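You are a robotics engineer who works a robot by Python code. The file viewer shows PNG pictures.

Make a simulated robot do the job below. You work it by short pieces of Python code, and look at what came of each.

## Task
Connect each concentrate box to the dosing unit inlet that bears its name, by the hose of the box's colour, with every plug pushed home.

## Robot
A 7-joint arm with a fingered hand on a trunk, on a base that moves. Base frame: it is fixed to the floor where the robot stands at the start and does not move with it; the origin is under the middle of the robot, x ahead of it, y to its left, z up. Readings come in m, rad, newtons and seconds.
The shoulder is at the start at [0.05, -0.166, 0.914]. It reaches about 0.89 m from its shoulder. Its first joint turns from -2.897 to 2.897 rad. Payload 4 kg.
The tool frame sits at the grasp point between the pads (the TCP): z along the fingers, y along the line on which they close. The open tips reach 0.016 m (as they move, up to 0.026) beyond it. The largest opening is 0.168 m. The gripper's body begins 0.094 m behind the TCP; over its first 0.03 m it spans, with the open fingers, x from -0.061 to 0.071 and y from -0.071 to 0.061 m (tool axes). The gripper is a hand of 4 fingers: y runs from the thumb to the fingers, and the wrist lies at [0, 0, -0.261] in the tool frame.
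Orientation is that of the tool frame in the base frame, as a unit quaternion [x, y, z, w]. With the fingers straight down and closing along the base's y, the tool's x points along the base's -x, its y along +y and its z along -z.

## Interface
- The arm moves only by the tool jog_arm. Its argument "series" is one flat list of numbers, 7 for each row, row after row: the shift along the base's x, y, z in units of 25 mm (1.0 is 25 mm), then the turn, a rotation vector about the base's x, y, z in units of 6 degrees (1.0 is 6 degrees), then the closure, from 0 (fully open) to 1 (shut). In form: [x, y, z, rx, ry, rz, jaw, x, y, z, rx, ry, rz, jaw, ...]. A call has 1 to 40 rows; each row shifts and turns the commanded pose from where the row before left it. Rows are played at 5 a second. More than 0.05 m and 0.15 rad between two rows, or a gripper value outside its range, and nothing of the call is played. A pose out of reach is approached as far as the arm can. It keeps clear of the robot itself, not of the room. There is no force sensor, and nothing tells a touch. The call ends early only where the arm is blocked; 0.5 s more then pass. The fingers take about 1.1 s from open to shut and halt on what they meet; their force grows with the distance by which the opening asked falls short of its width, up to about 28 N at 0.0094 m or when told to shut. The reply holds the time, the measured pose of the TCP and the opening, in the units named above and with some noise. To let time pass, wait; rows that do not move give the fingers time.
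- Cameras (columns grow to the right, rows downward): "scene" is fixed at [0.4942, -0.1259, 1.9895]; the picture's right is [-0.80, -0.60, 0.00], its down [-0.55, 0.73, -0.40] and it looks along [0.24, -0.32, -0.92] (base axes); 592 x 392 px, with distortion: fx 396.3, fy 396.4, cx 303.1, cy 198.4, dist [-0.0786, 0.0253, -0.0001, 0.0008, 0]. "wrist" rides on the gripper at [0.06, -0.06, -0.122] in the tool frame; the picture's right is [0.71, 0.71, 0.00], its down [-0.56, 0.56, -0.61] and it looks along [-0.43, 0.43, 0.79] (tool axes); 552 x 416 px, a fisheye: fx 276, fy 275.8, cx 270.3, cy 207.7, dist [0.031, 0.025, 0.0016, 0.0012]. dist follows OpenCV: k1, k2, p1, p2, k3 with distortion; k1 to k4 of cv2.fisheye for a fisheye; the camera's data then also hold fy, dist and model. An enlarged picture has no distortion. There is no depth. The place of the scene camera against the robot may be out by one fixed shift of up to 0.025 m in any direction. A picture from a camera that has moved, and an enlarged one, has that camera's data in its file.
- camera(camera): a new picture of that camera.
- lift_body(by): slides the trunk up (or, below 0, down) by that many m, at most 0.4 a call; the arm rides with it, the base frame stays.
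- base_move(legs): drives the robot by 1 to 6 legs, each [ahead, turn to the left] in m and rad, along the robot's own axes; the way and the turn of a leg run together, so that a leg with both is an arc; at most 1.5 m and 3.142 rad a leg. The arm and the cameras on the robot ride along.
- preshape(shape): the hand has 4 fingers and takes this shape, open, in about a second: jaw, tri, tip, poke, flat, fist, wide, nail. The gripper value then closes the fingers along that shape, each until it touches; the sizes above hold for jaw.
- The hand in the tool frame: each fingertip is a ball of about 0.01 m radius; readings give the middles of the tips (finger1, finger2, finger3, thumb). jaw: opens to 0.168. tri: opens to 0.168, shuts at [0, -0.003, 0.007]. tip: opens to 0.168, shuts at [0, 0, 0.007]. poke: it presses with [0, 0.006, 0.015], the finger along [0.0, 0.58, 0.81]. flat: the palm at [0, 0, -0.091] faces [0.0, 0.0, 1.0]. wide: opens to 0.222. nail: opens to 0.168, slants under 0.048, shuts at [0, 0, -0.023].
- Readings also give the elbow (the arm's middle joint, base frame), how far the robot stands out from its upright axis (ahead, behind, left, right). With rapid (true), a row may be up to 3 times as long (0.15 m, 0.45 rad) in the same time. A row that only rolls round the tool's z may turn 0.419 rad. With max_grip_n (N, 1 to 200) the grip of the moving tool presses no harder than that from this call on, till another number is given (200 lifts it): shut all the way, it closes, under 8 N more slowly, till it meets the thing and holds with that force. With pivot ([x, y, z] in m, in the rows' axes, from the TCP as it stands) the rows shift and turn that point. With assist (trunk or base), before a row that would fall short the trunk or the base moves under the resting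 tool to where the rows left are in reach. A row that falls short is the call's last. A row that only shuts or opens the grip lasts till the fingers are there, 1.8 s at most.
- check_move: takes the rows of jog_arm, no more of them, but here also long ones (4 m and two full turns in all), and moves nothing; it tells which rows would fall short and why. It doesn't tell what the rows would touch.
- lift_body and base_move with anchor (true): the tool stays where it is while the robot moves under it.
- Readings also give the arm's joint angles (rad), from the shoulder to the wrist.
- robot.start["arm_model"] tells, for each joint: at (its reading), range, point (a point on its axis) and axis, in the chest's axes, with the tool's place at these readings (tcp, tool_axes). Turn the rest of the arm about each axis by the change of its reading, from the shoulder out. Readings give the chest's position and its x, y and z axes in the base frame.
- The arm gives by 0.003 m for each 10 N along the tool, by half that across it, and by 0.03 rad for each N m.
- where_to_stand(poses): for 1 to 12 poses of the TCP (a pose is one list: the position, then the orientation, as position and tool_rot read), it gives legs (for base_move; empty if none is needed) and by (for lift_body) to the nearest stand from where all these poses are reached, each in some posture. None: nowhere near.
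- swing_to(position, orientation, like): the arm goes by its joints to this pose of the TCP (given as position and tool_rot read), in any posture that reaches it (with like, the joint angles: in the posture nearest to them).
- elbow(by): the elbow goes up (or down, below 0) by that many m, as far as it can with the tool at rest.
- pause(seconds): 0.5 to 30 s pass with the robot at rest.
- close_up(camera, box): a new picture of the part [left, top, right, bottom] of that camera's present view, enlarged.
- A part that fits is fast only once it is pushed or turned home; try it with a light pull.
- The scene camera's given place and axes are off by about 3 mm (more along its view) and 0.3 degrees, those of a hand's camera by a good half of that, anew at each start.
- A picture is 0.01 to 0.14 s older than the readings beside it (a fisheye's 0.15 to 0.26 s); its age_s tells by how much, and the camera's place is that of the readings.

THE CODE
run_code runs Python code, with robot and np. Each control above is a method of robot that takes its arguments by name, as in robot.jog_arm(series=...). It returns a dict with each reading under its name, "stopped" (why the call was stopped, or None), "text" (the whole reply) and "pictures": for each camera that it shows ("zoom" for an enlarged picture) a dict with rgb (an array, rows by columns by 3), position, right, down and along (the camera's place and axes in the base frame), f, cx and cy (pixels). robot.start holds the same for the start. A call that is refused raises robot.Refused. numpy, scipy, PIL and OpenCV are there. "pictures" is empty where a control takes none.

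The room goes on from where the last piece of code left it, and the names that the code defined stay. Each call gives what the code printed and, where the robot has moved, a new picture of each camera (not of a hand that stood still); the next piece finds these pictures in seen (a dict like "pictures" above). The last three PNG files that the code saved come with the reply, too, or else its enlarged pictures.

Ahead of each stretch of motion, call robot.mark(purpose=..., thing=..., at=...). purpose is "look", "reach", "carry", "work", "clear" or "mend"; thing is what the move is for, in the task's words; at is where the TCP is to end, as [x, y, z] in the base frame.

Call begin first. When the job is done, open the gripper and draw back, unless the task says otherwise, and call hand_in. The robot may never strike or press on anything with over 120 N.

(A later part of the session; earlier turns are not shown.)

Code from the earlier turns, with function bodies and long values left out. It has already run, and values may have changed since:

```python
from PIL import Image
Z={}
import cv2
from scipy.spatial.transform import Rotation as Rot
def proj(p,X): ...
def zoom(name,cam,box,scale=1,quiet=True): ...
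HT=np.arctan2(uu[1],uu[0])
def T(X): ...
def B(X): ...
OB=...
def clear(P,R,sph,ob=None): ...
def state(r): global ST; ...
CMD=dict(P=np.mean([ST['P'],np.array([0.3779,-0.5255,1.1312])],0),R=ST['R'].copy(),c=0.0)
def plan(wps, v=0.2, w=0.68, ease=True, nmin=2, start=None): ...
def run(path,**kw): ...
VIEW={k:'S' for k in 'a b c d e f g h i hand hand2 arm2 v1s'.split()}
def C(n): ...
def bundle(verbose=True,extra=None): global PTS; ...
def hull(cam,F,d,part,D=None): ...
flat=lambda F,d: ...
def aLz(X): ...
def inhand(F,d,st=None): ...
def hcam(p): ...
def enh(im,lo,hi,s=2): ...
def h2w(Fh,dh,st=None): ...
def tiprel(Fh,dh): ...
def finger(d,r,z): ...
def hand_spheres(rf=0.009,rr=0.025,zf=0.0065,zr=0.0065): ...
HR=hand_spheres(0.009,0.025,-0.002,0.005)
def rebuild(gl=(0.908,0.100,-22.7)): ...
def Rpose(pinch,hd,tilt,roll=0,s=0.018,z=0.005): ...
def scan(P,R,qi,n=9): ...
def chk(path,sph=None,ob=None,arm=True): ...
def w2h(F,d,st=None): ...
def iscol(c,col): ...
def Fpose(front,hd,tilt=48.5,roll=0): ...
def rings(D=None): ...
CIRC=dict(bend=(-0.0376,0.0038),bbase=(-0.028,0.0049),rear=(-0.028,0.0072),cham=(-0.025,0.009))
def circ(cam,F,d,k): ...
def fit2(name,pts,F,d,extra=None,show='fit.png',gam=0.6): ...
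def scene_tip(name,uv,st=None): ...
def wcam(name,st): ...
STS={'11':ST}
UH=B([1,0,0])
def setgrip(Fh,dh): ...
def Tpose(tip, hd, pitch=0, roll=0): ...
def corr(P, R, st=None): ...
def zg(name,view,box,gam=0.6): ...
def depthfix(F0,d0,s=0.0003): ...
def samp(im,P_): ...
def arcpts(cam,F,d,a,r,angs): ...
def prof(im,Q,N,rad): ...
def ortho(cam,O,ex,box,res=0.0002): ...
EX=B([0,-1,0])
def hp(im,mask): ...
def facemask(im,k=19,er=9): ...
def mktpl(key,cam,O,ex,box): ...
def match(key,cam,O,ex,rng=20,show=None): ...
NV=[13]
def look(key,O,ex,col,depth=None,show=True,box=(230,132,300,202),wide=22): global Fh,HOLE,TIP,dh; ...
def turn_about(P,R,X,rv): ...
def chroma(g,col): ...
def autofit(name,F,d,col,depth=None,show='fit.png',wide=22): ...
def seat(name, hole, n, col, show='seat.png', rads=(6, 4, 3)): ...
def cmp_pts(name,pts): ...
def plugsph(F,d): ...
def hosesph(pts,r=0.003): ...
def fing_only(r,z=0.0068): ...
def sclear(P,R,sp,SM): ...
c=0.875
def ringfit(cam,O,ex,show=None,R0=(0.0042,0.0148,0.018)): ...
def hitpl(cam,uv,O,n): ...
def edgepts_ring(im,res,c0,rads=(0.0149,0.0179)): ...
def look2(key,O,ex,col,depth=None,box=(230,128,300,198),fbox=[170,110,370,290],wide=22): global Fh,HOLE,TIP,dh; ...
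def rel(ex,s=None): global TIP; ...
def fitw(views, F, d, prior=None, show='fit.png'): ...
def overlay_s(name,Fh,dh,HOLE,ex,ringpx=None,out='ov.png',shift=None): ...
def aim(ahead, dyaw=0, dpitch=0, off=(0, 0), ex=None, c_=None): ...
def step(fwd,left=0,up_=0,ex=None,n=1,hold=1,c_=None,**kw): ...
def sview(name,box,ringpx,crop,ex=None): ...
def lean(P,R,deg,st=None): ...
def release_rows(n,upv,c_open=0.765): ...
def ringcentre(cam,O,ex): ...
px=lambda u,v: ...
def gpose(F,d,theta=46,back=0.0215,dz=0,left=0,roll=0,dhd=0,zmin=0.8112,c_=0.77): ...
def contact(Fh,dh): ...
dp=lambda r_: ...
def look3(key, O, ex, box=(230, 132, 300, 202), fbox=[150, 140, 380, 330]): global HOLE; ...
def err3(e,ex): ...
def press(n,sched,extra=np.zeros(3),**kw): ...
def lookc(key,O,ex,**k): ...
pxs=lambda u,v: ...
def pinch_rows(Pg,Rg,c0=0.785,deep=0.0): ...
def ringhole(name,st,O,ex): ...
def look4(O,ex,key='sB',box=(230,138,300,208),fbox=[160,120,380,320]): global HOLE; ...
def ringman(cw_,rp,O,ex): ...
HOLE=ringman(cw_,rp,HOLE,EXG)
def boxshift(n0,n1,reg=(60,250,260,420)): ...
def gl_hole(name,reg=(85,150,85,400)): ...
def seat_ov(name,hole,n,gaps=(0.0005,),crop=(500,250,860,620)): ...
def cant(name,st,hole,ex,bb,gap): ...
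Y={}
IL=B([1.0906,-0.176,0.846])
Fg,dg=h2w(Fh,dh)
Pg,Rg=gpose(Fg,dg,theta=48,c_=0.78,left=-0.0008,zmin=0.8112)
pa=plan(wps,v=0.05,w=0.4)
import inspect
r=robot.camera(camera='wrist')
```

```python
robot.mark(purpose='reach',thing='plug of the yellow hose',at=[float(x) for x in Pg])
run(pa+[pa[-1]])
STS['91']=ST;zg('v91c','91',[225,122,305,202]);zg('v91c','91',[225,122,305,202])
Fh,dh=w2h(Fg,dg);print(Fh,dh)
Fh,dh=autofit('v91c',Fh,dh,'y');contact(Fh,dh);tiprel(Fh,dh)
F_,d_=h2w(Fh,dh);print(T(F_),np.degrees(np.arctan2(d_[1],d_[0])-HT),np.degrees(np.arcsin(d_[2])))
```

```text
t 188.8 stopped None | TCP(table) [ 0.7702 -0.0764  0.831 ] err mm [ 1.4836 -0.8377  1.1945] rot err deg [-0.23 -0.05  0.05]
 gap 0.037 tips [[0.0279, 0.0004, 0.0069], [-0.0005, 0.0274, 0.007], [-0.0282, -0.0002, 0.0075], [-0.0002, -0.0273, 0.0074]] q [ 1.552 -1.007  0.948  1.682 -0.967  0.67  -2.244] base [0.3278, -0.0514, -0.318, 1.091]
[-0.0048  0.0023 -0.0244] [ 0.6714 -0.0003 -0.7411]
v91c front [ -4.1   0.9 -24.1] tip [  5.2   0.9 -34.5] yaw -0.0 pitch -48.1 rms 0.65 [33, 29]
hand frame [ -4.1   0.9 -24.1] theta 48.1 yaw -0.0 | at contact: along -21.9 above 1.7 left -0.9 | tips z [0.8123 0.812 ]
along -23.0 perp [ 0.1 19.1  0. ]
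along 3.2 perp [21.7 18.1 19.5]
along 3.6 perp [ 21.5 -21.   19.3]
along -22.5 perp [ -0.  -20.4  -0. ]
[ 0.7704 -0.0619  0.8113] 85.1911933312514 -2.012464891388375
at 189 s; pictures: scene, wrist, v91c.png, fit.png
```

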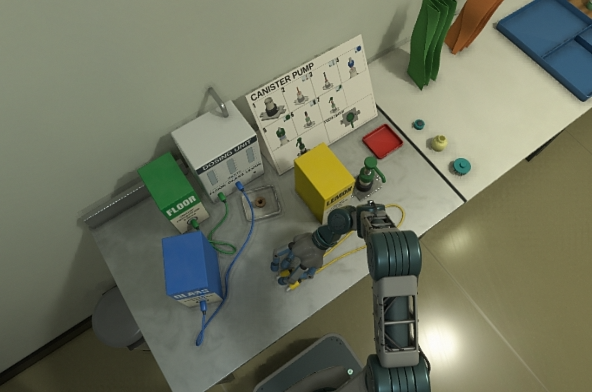

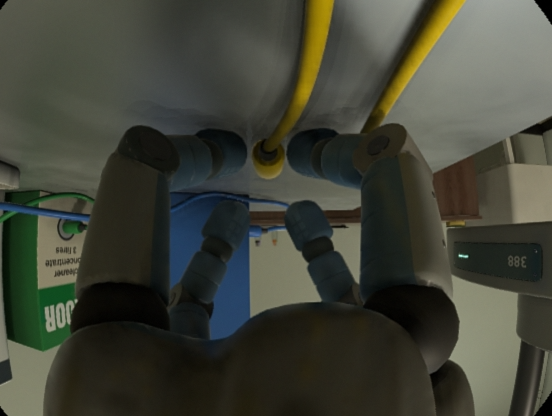

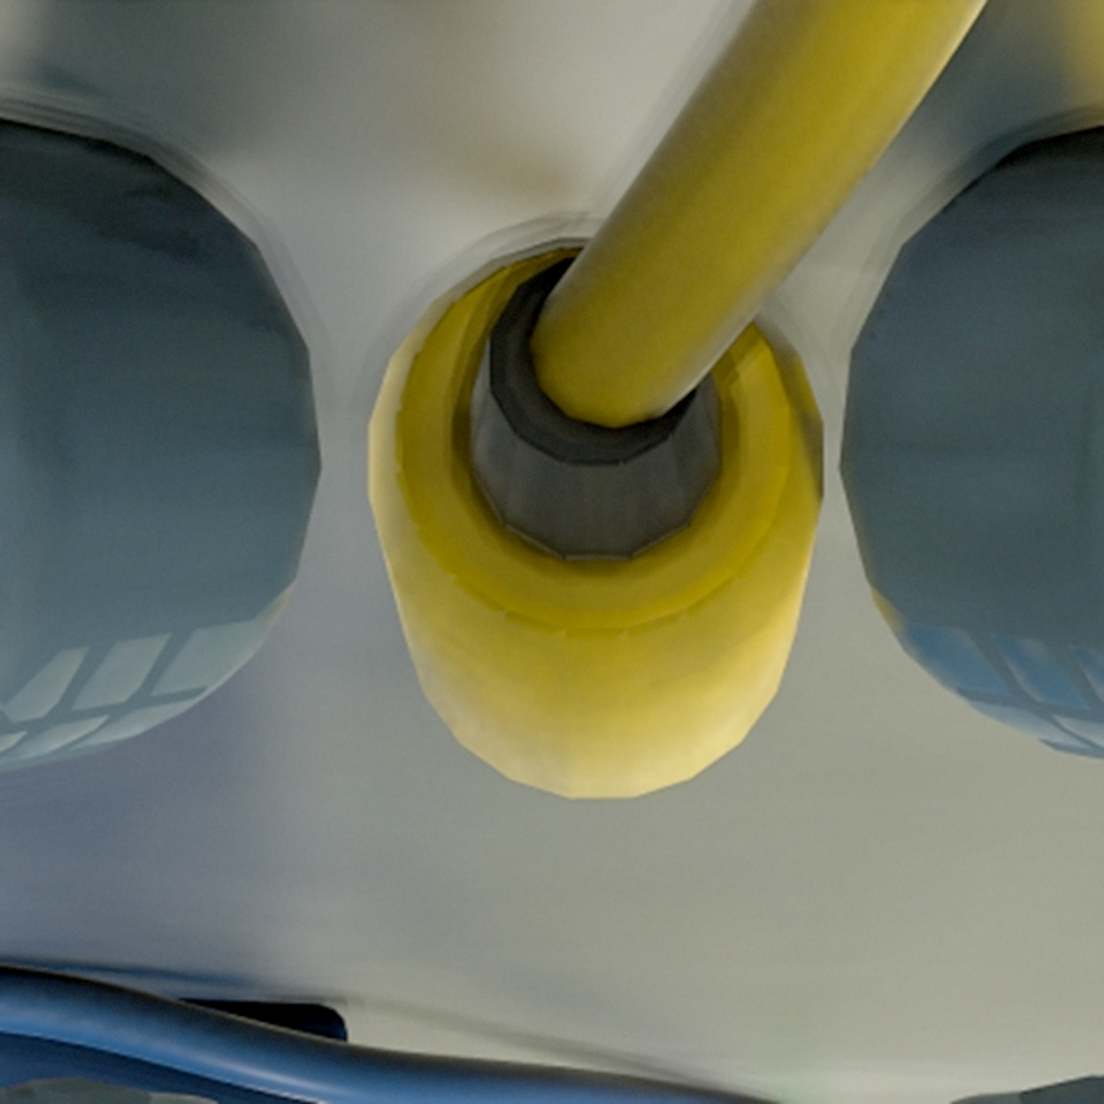

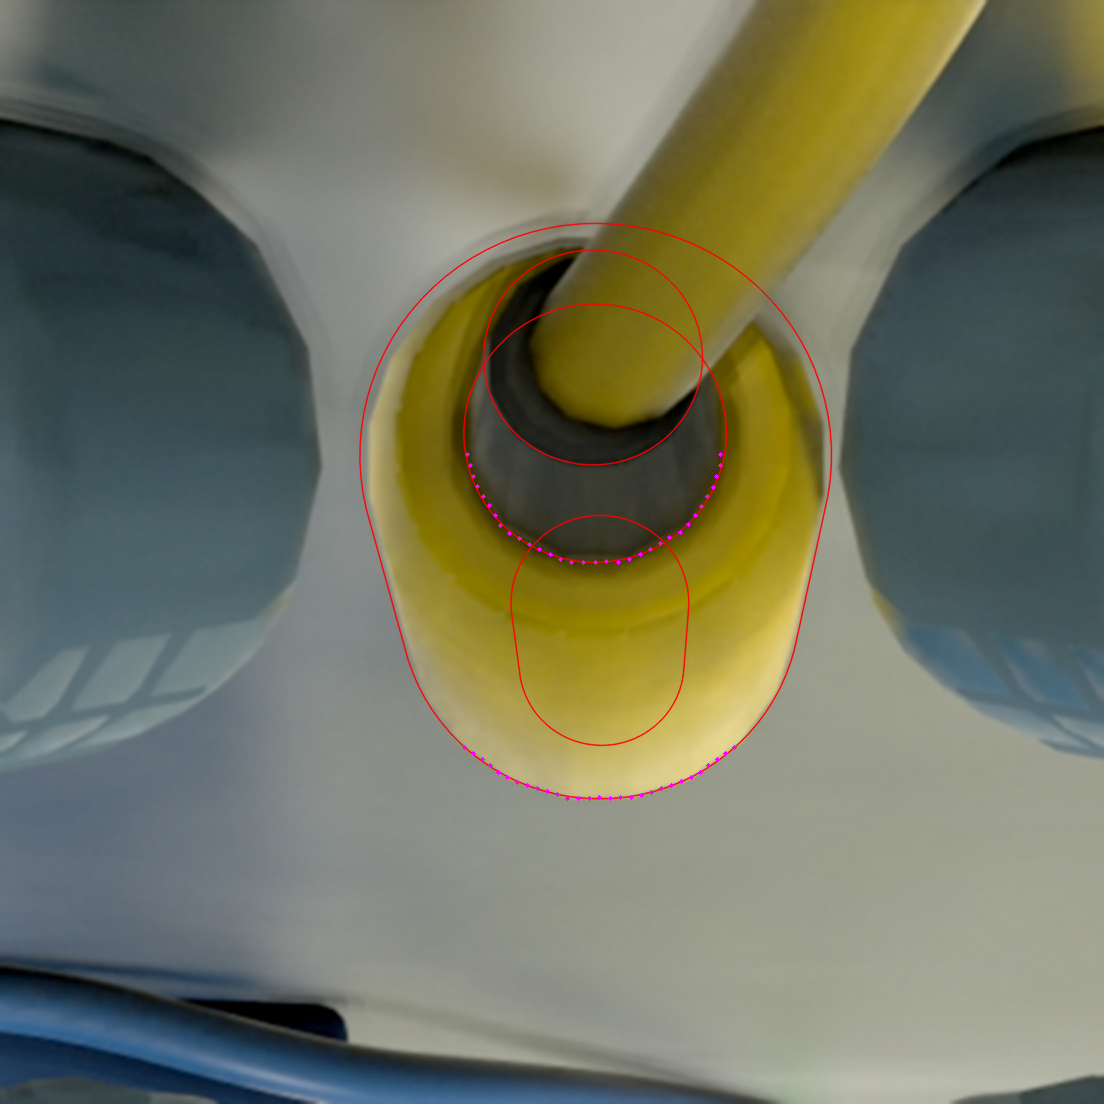

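```python
zoom('s91','scene',[262,250,322,300],1);VIEW['s91']='S'
cs=C('s91');im=enh(255*(cs['rgb']/255.)**0.6,20,200,2)
print(im.shape,cs['rgb'].shape)
for k in('body','stem'):
    h_,uv=hull(cs,F_,d_,k);cv2.polylines(im,[np.round((uv[h_.vertices]*2+0.5)*16).astype(np.int32)],True,(255,0,0),1,cv2.LINE_AA,4)
for t in ST['P']+ST['tips']@ST['R'].T:
    q=proj(cs,t)[0]*2+0.5;cv2.circle(im,tuple(np.round(q).astype(int)),int(0.01*cs['f']/np.linalg.norm(t-cs['position'])*2),(0,255,0),1)
Image.fromarray(im).save('s91.png')
print(CIRC)
print([k for k in Z][-80:])
```

```text
(786, 1184, 3) (393, 592, 3)
{'bend': (-0.0376, 0.0038), 'bbase': (-0.028, 0.0049), 'rear': (-0.028, 0.0072), 'cham': (-0.025, 0.009)}
['s52b', 'v53c', 'v53b', 's53', 'v54c', 'v54b', 's54', 'v55c', 'v55b', 's55', 's56', 'v56c', 'v56b', 's57', 's58', 's58b', 'v60a', 's60', 'v60L', 'v60c', 'v61a', 'v61c', 'v62c', 'v63c', 'v64c', 'v64b', 's64', 'v65c', 'v65b', 'v66c', 'v66b', 'v67c', 'v67b', 'v68c', 'v68b', 's68', 'v69c', 'v69b', 'v70c', 'v70b', 's72', 's72b', 's72c', 'v72c', 's72g', 'v73c', 'v73a', 'v74c', 's75', 'v75c', 'v75g', 's75y', 's75all', 'v76c', 'v76b', 'v77b', 'v77c', 'v78b', 'v78c', 'v79b', 'v79c', 's80', 'v80b', 'v80c', 's81', 'v81b', 'v81c', 's82', 'v82b', 'v82c', 's83', 'v83b', 'v83c', 's84', 's85', 's86', 'v86c', 'v90c', 'v91c', 's91']
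at 189 s; pictures: s91.png
```

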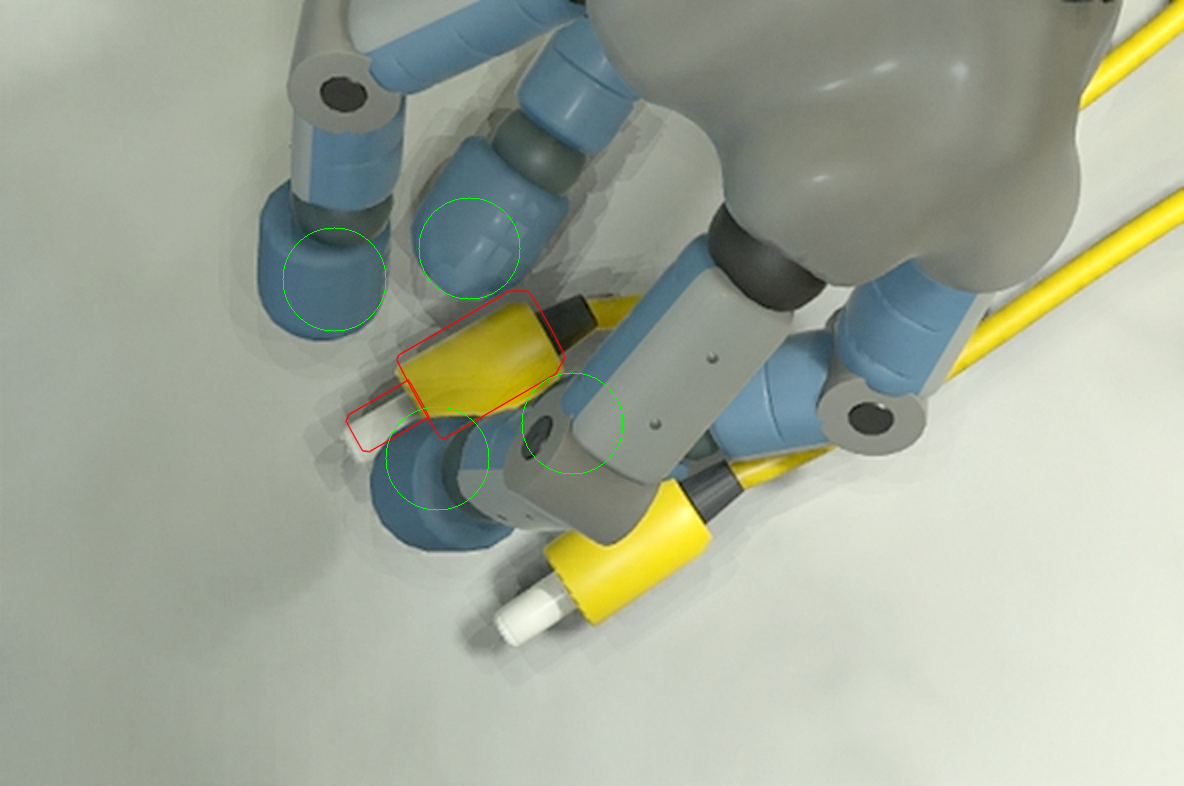

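```python
Fg=F_+d_*0.0008;Fg[2]=0.8107;dg=d_.copy()
Pg,Rg=gpose(Fg,dg,theta=48,c_=0.785,left=-0.0002)
print(T(Pg),T(ST['P']),np.degrees(Rot.from_matrix(Rg@ST['R'].T).as_rotvec()))
pa=pinch_rows(Pg,Rg)
print([(T(p[0]).round(4),p[2]) for p in pa])
robot.mark(purpose='reach',thing='plug of the yellow hose',at=[float(x) for x in pa[-1][0]])
run(pa,max_grip_n=18)
STS['92']=ST;zg('v92c','92',[225,122,305,202]);zg('v92c','92',[225,122,305,202])
Fh,dh=w2h(Fg,dg)
Fh,dh=autofit('v92c',Fh,dh,'y');contact(Fh,dh);tiprel(Fh,dh)
```

```text
[ 0.7695 -0.0751  0.8303] [ 0.7702 -0.0764  0.831 ] [-0.2337 -0.2006  0.0062]
[(array([ 0.7684, -0.0749,  0.8295]), 0.7825000000000001), (array([ 0.768 , -0.0743,  0.8291]), 0.785), (array([ 0.768 , -0.0743,  0.8276]), 0.785), (array([ 0.768 , -0.0743,  0.8261]), 0.805), (array([ 0.768 , -0.0743,  0.8239]), 0.83), (array([ 0.768 , -0.0743,  0.8226]), 0.875), (array([ 0.768 , -0.0743,  0.8226]), 0.875)]
t 190.7 stopped None | TCP(table) [ 0.7692 -0.0762  0.8247] err mm [ 1.1899 -1.9321  2.0611] rot err deg [-0.17 -0.11  0.02]
 gap 0.0314 tips [[0.0211, -0.0008, 0.0041], [-0.0005, 0.0101, -0.0008], [-0.0107, -0.0003, -0.0001], [0.0001, -0.0217, 0.0049]] q [ 1.59  -1.052  0.983  1.648 -0.965  0.66  -2.244] base [0.3278, -0.0514, -0.318, 1.0931]
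v92c front [ -0.2   0.4 -20.8] tip [  9.5   0.5 -31. ] yaw 0.8 pitch -46.6 rms 0.5 [33, 29]
hand frame [ -0.2   0.4 -20.8] theta 46.6 yaw 0.8 | at contact: along -22.3 above -2.8 left -0.2 | tips z [0.8107 0.8102]
along -22.6 perp [ 0.2 14.1  0.3]
along -10.4 perp [14.8  6.5 14.1]
along -10.1 perp [14.5 -8.1 13.6]
along -22.2 perp [ -0.  -15.5  -0.2]
at 191 s; pictures: scene, wrist, v92c.png, fit.png
```

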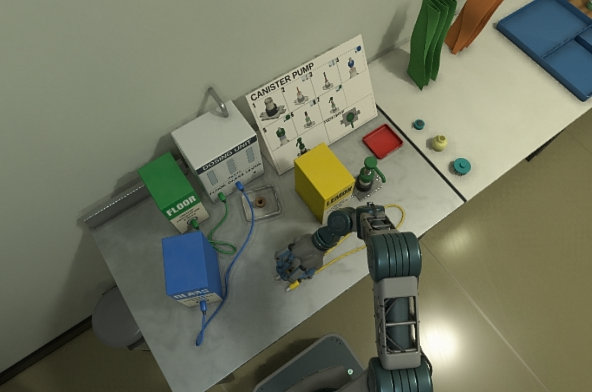

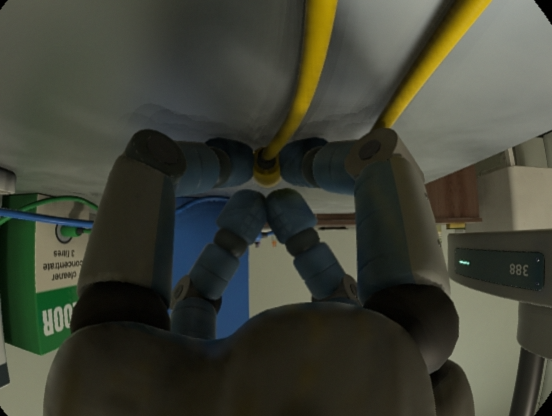

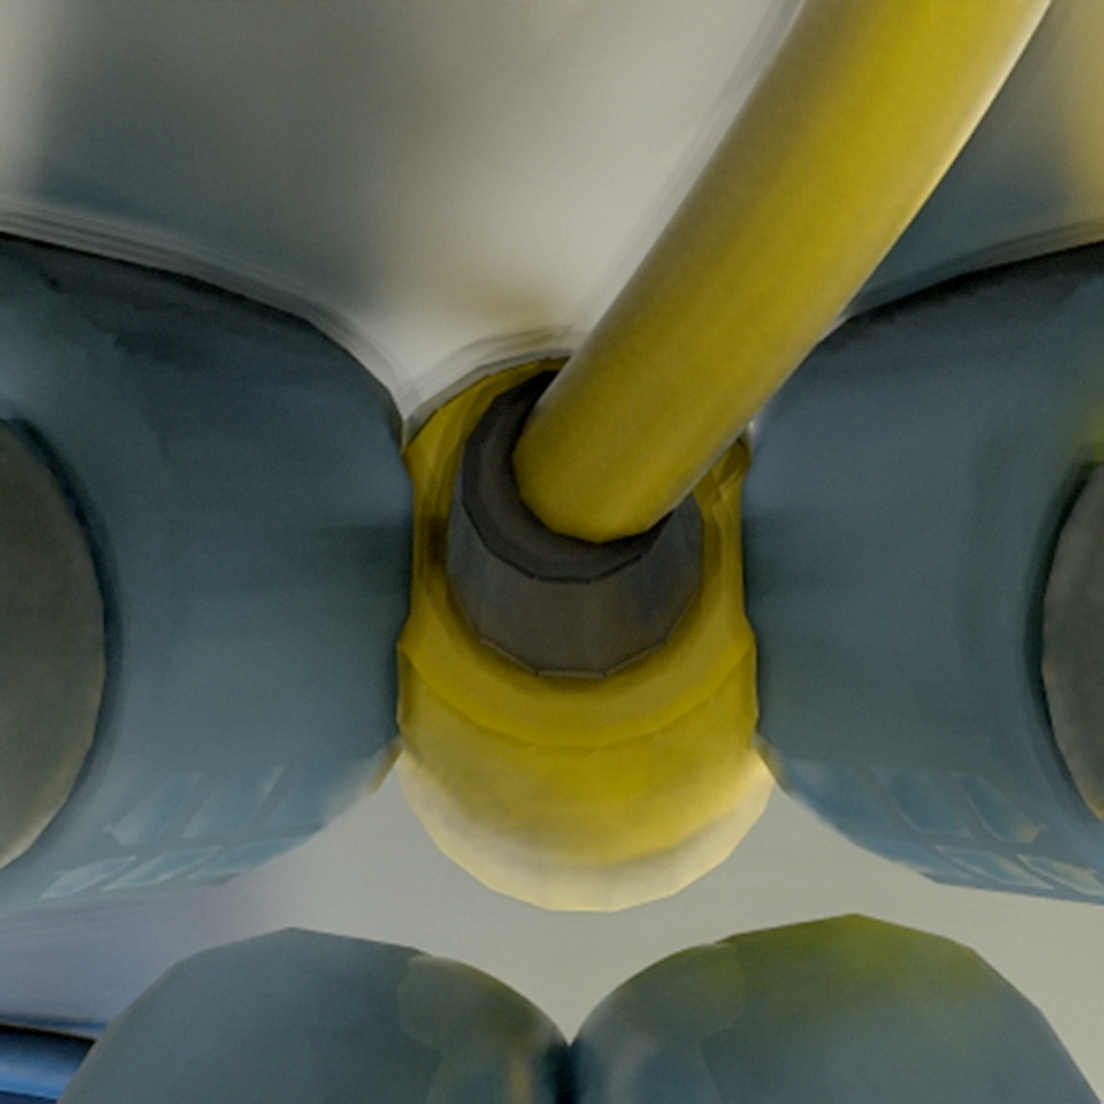

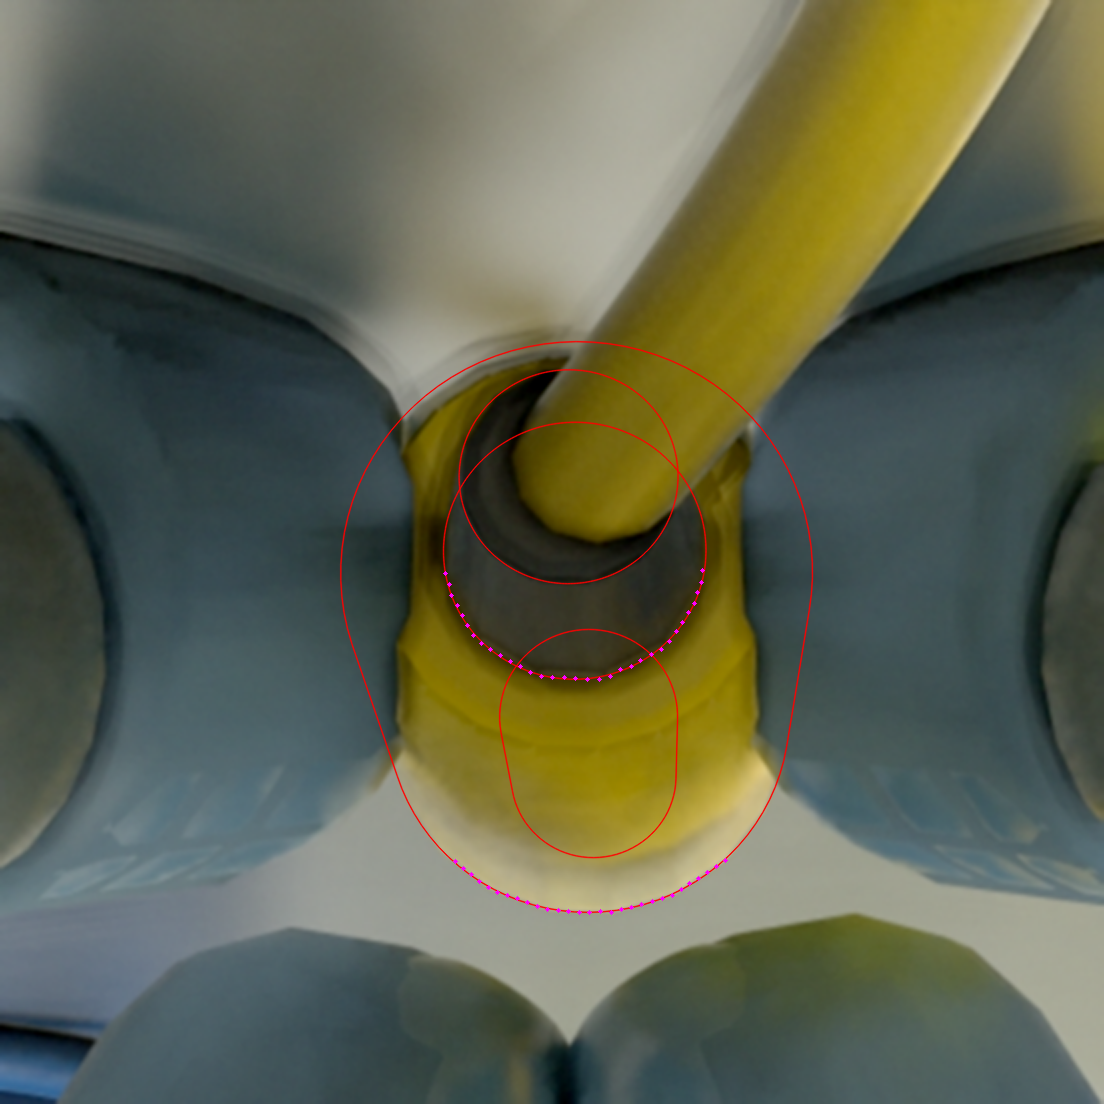

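```python
setgrip(Fh,dh)
tip0,d0=h2w(Fh+dh*0.014,dh);print(T(tip0),T(IL),HR.shape)
for k in('g1','g2','b1','lemon','tray','poster'): print(k,OB[k])
W=[(CMD['P']+[0,0,0.012],CMD['R'],c),(CMD['P']+[0,0,0.035]+B([0.004,0.004,0]),CMD['R'],c)]
for t_,hd,ro in(([0.845,-0.045,0.868],58,-3),([0.935,-0.105,0.872],24,-7),([1.005,-0.163,0.864],5,-10),([1.048,-0.176,0.850],0,-10)):
    W.append((*Tpose(B(t_),hd,0,ro),c))
pa=plan(W,v=0.15,w=0.6)
chk(pa,HR)
for p in pa: print(T(p[0]).round(3),{k:round(v*1e3) for k,v in clear(p[0],p[1],HR).items() if v<0.04})
for ro in(0,-5,-10,-15):
    P_,R_=Tpose(IL+UH*0.014,0,0,ro);print(ro,{k:round(v*1e3) for k,v in clear(P_,R_,HR).items() if v<0.05})
```

```text
[ 0.7711 -0.0474  0.81  ] [ 1.0906 -0.176   0.846 ] (178, 4)
g1 {'c': array([ 1.0045, -0.3773,  0.846 ]), 'h': array([0.019, 0.009, 0.009]), 'R': array([[ 0.9503,  0.3112,  0.    ],
       [-0.3112,  0.9503,  0.    ],
       [ 0.    ,  0.    ,  1.    ]])}
g2 {'c': array([ 1.0105, -0.2593,  0.846 ]), 'h': array([0.019, 0.009, 0.009]), 'R': array([[ 0.9503,  0.3112,  0.    ],
       [-0.3112,  0.9503,  0.    ],
       [ 0.    ,  0.    ,  1.    ]])}
b1 {'c': array([ 0.9842, -0.4391,  0.846 ]), 'h': array([0.019, 0.009, 0.009]), 'R': array([[ 0.9503,  0.3112,  0.    ],
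       [-0.3112,  0.9503,  0.    ],
       [ 0.    ,  0.    ,  1.    ]])}
lemon {'c': array([ 0.7637, -0.5758,  0.9015]), 'h': array([0.074 , 0.0515, 0.1005]), 'R': array([[ 0.9503,  0.3112,  0.    ],
       [-0.3112,  0.9503,  0.    ],
       [ 0.    ,  0.    ,  1.    ]])}
tray {'c': array([ 0.909 , -0.4439,  0.8115]), 'h': array([0.052 , 0.055 , 0.0105]), 'R': array([[ 0.7972,  0.6037,  0.    ],
       [-0.6037,  0.7972,  0.    ],
       [ 0.    ,  0.    ,  1.    ]])}
poster {'c': array([ 0.9212, -0.7857,  0.9615]), 'h': array([0.08  , 0.23  , 0.1585]), 'R': array([[ 0.9503,  0.3112,  0.    ],
       [-0.3112,  0.9503,  0.    ],
       [ 0.    ,  0.    ,  1.    ]])}
17 rows; hand {'lemon': 0.0216, 'tray': 0.0131, 'table': 0.0057, 'poster': 0.0295, 'b1': 0.0449} arm {'lemon': 0.0285} [ 1.29 -1.22  0.76  1.78  0.07 -0.23 -0.94]
every row is in reach

[ 0.768 -0.074  0.833] {'lemon': 22, 'table': 6}
[ 0.771 -0.071  0.854] {'lemon': 24, 'table': 27}
[ 0.787 -0.07   0.871] {'lemon': 36}
[ 0.8   -0.07   0.877] {}
[ 0.813 -0.069  0.88 ] {}
[ 0.825 -0.069  0.882] {}
[ 0.837 -0.07   0.883] {}
[ 0.851 -0.075  0.884] {}
[ 0.866 -0.085  0.885] {}
[ 0.883 -0.098  0.886] {}
[ 0.9   -0.11   0.886] {}
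[ 0.918 -0.123  0.886] {}
[ 0.939 -0.14   0.884] {'tray': 39}
[ 0.963 -0.157  0.881] {'tray': 30}
[ 0.989 -0.168  0.875] {'lemon': 38, 'tray': 24}
[ 1.009 -0.172  0.868] {'lemon': 36, 'tray': 17, 'table': 38, 'poster': 36}
[ 1.019 -0.174  0.864] {'lemon': 35, 'tray': 13, 'table': 34, 'poster': 30}
0 {'lemon': 27, 'dos': 2, 'tray': 15, 'table': 33, 'poster': 10, 'b1': 18}
-5 {'lemon': 36, 'dos': 2, 'tray': 14, 'table': 32, 'poster': 12, 'b1': 18}
-10 {'lemon': 44, 'dos': 2, 'tray': 12, 'table': 30, 'poster': 13, 'b1': 17}
-15 {'dos': 2, 'tray': 10, 'table': 29, 'poster': 14, 'b1': 17}
at 191 s; pictures: scene, wrist
```

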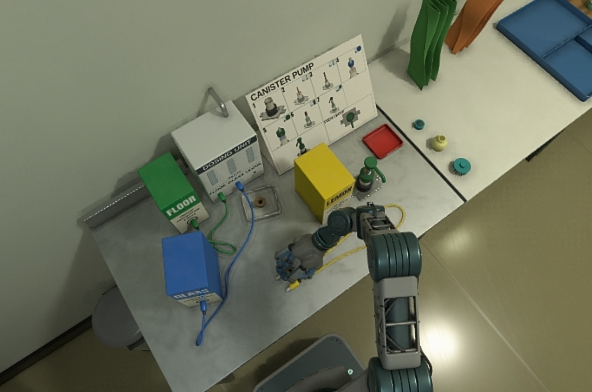

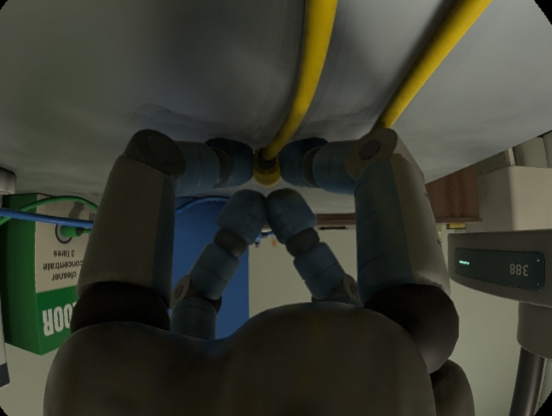

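```python
W=[(CMD['P']+[0,0,0.012],CMD['R'],c),(CMD['P']+[0,0,0.035]+B([0.004,0.004,0]),CMD['R'],c)]
for t_,hd,ro in(([0.845,-0.045,0.868],58,-2),([0.935,-0.108,0.873],24,-4),([1.005,-0.165,0.865],5,-5),([1.052,-0.176,0.849],0,-5)):
    W.append((*Tpose(B(t_),hd,0,ro),c))
pa=plan(W,v=0.15,w=0.6)
chk(pa,HR)
robot.mark(purpose='carry',thing='plug of the yellow hose to the LEMON inlet',at=[float(x) for x in pa[-1][0]])
run(pa+[pa[-1]],max_grip_n=22)
robot.camera(camera='wrist')
e=look2('iL',IL,EX,'y',box=(230,132,300,202))
contact(Fh,dh)
```

```text
17 rows; hand {'lemon': 0.0216, 'tray': 0.0136, 'table': 0.0057, 'poster': 0.0224, 'b1': 0.0446} arm {'lemon': 0.0285} [ 1.29 -1.16  0.78  1.75 -0.03 -0.21 -0.94]
every row is in reach

t 194.9 stopped None | TCP(table) [ 1.0237 -0.176   0.8644] err mm [ 0.7435 -0.9251  0.9996] rot err deg [-0.12  0.1  -0.02]
 gap 0.0305 tips [[0.0227, -0.0003, 0.0056], [-0.0001, 0.0122, 0.0003], [-0.0128, 0.0002, 0.0011], [-0.0008, -0.0218, 0.0053]] q [ 1.265 -1.129  0.771  1.759 -0.035 -0.204 -0.942] base [0.3278, -0.0514, -0.318, 1.0934]
v91c front [ -0.7   0.7 -20.8] tip [  9.3   1.  -30.6] yaw 2.0 pitch -44.2 rms 1.12 [33, 20]
  hole [ 1.0906 -0.1765  0.8462] 0.99 | hole-tip mm: ahead 38.3 left -0.1 up -4.0 | plug yaw 1.1 pitch 2.3
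hand frame [ -0.7   0.7 -20.8] theta 44.2 yaw 2.0 | at contact: along -22.0 above -1.5 left -0.1 | tips z [0.8474 0.8515]
at 195 s; pictures: scene, wrist, face.png, fit91.png, match.png
```

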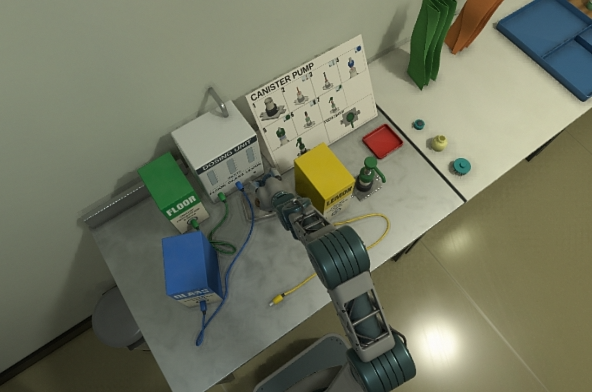

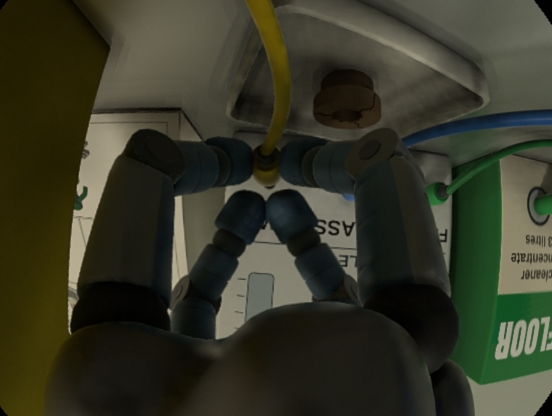

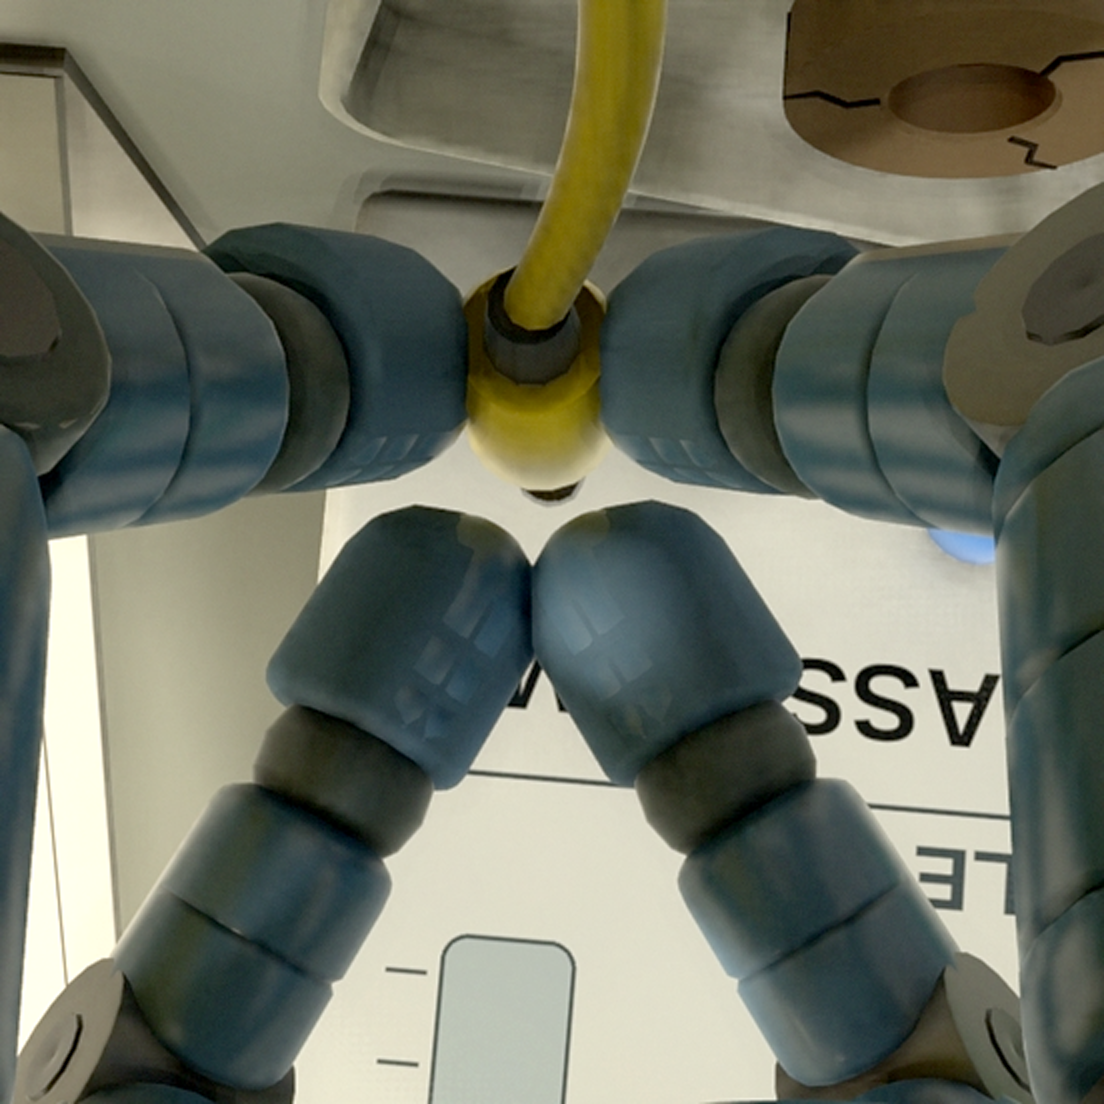

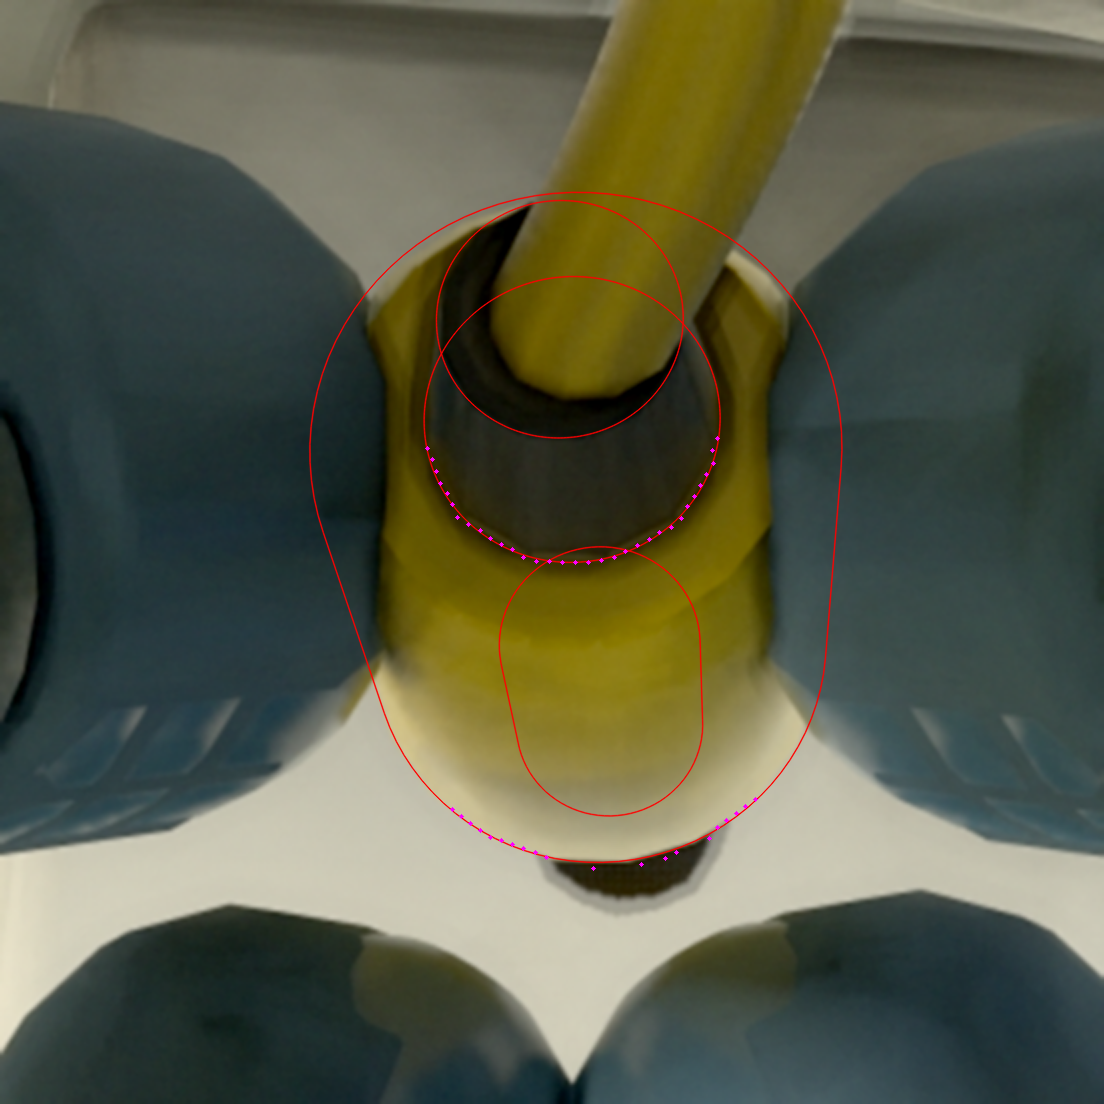

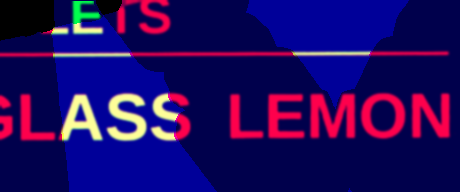

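```python
NV[0]=93
zg('v93c','93',[240,150,300,210]);STS['93']=ST
cw=wcam('v93c',ST);cam=hcam(Z['v93c'])
im=enh(255*(cw['rgb']/255.)**0.8,20,220,2)
for r_ in(0.0043,0.005):
    for q in proj(cw,np.array([HOLE+r_*(EX*np.cos(a)+np.array([0,0,np.sin(a)])) for a in np.linspace(0,6.283,60)]))*2+0.5: cv2.circle(im,tuple(np.round(q).astype(int)),1,(0,255,255),-1)
for uv in [circ(cam,Fh,dh,k_) for k_ in('bend','bbase')]+[(lambda h,uv:uv[h.vertices])(*hull(cam,Fh,dh,'body'))]:
    for q in (uv*2+0.5): cv2.circle(im,tuple(np.round(q).astype(int)),2,(255,0,0),-1)
Image.fromarray(im).save('fit.png')
```

```text
at 195 s; pictures: v93c.png, fit.png
```

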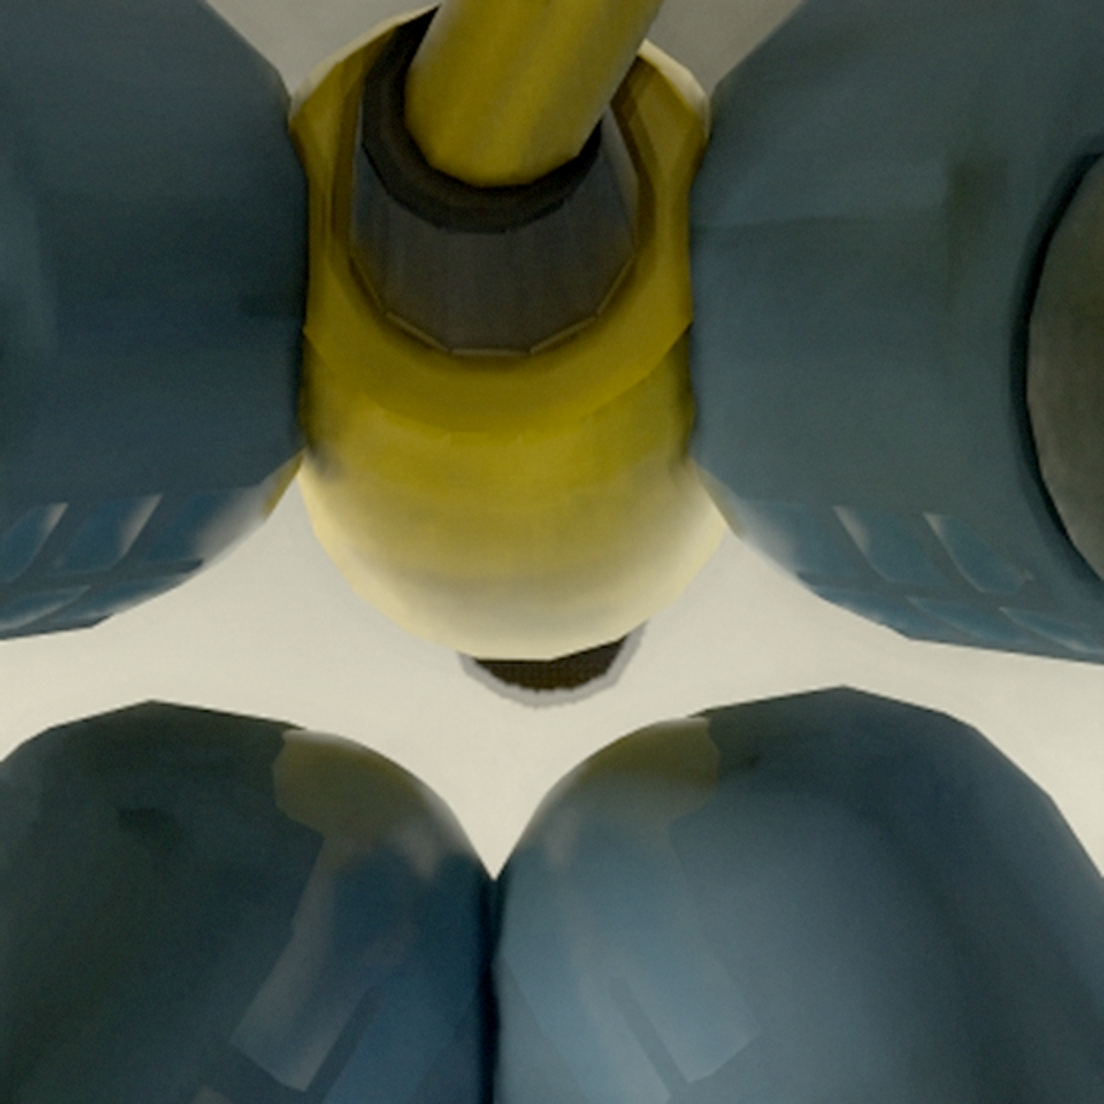

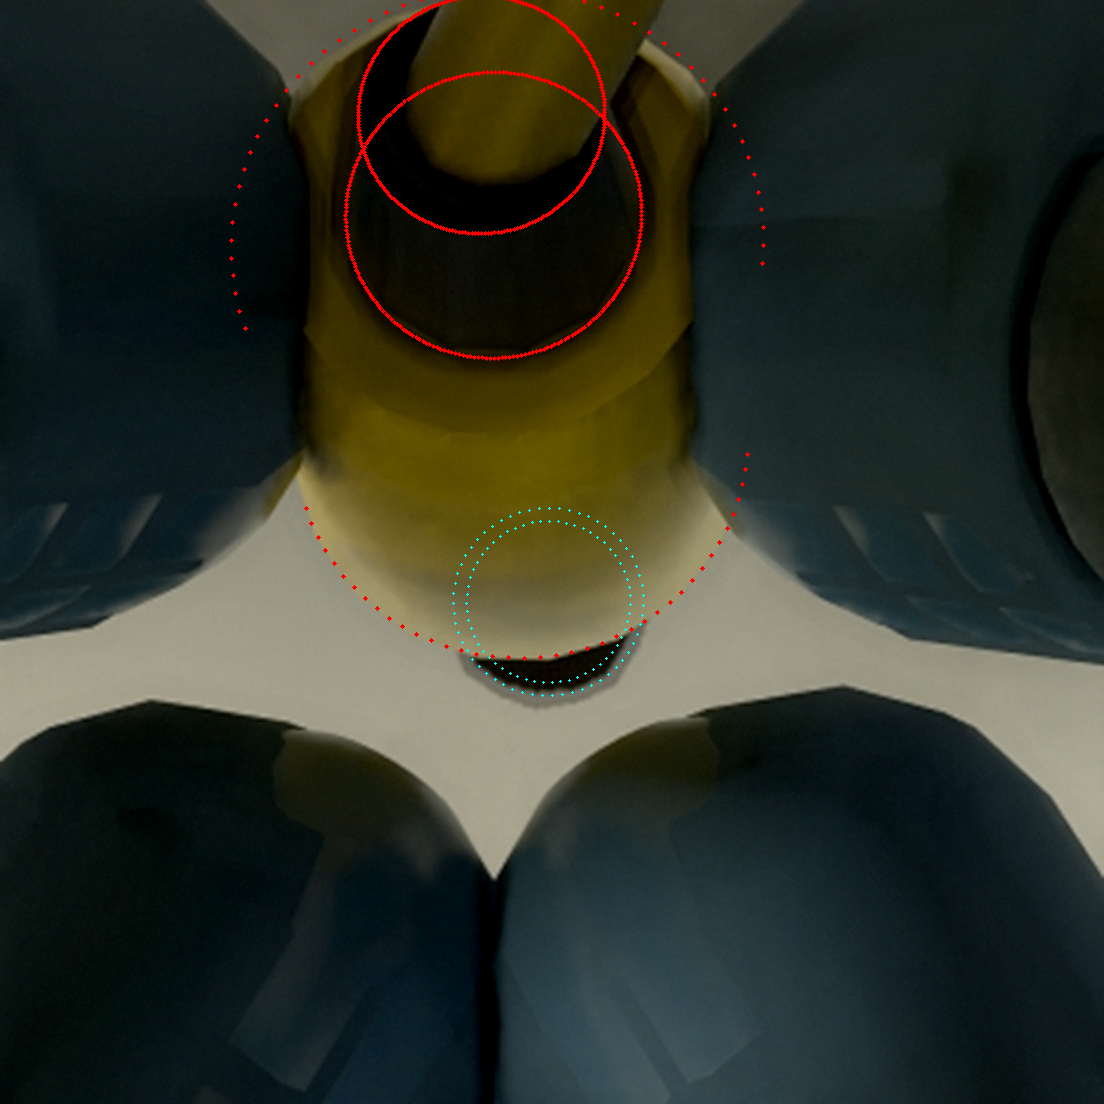

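```python
tg=aim(0.003,-1.1,-2.3,(0,0),EX)
# mid waypoint: on the axis already 14 mm before
mid=(tg[0]-UH*0.012,tg[1],c)
pa=plan([mid,tg],v=0.05,w=0.3)
chk(pa,HR)
robot.mark(purpose='carry',thing='plug of the yellow hose to the LEMON inlet',at=[float(x) for x in pa[-1][0]])
run(pa+[pa[-1]])
robot.camera(camera='wrist')
e=look2('iL',IL,EX,'y',box=(230,132,300,202),wide=8)
```

```text
6 rows; hand {'lemon': 0.0338, 'dos': 0.0188, 'tray': 0.0111, 'table': 0.0321, 'poster': 0.0156, 'b1': 0.0248} arm {'lemon': 0.0431} [ 1.17 -1.05  0.83  1.62 -0.01 -0.09 -0.92]
every row is in reach

t 197.1 stopped None | TCP(table) [ 1.0599 -0.1754  0.8619] err mm [ 1.1053 -0.9135  1.3346] rot err deg [-0.1   0.04 -0.16]
 gap 0.0308 tips [[0.0227, -0.0003, 0.0056], [-0.0001, 0.0122, 0.0003], [-0.0128, 0.0002, 0.0011], [-0.0008, -0.0218, 0.0053]] q [ 1.161 -1.035  0.833  1.614 -0.007 -0.082 -0.92 ] base [0.3278, -0.0514, -0.318, 1.0934]
v94c front [ -0.6   0.9 -20.5] tip [  9.8   1.3 -30. ] yaw 2.5 pitch -42.4 rms 0.74 [33, 29]
  hole [ 1.0906 -0.1761  0.847 ] 0.97 | hole-tip mm: ahead 2.8 left 0.2 up -0.2 | plug yaw 0.4 pitch 1.7
at 197 s; pictures: scene, wrist, face.png, fit94.png, match.png
```

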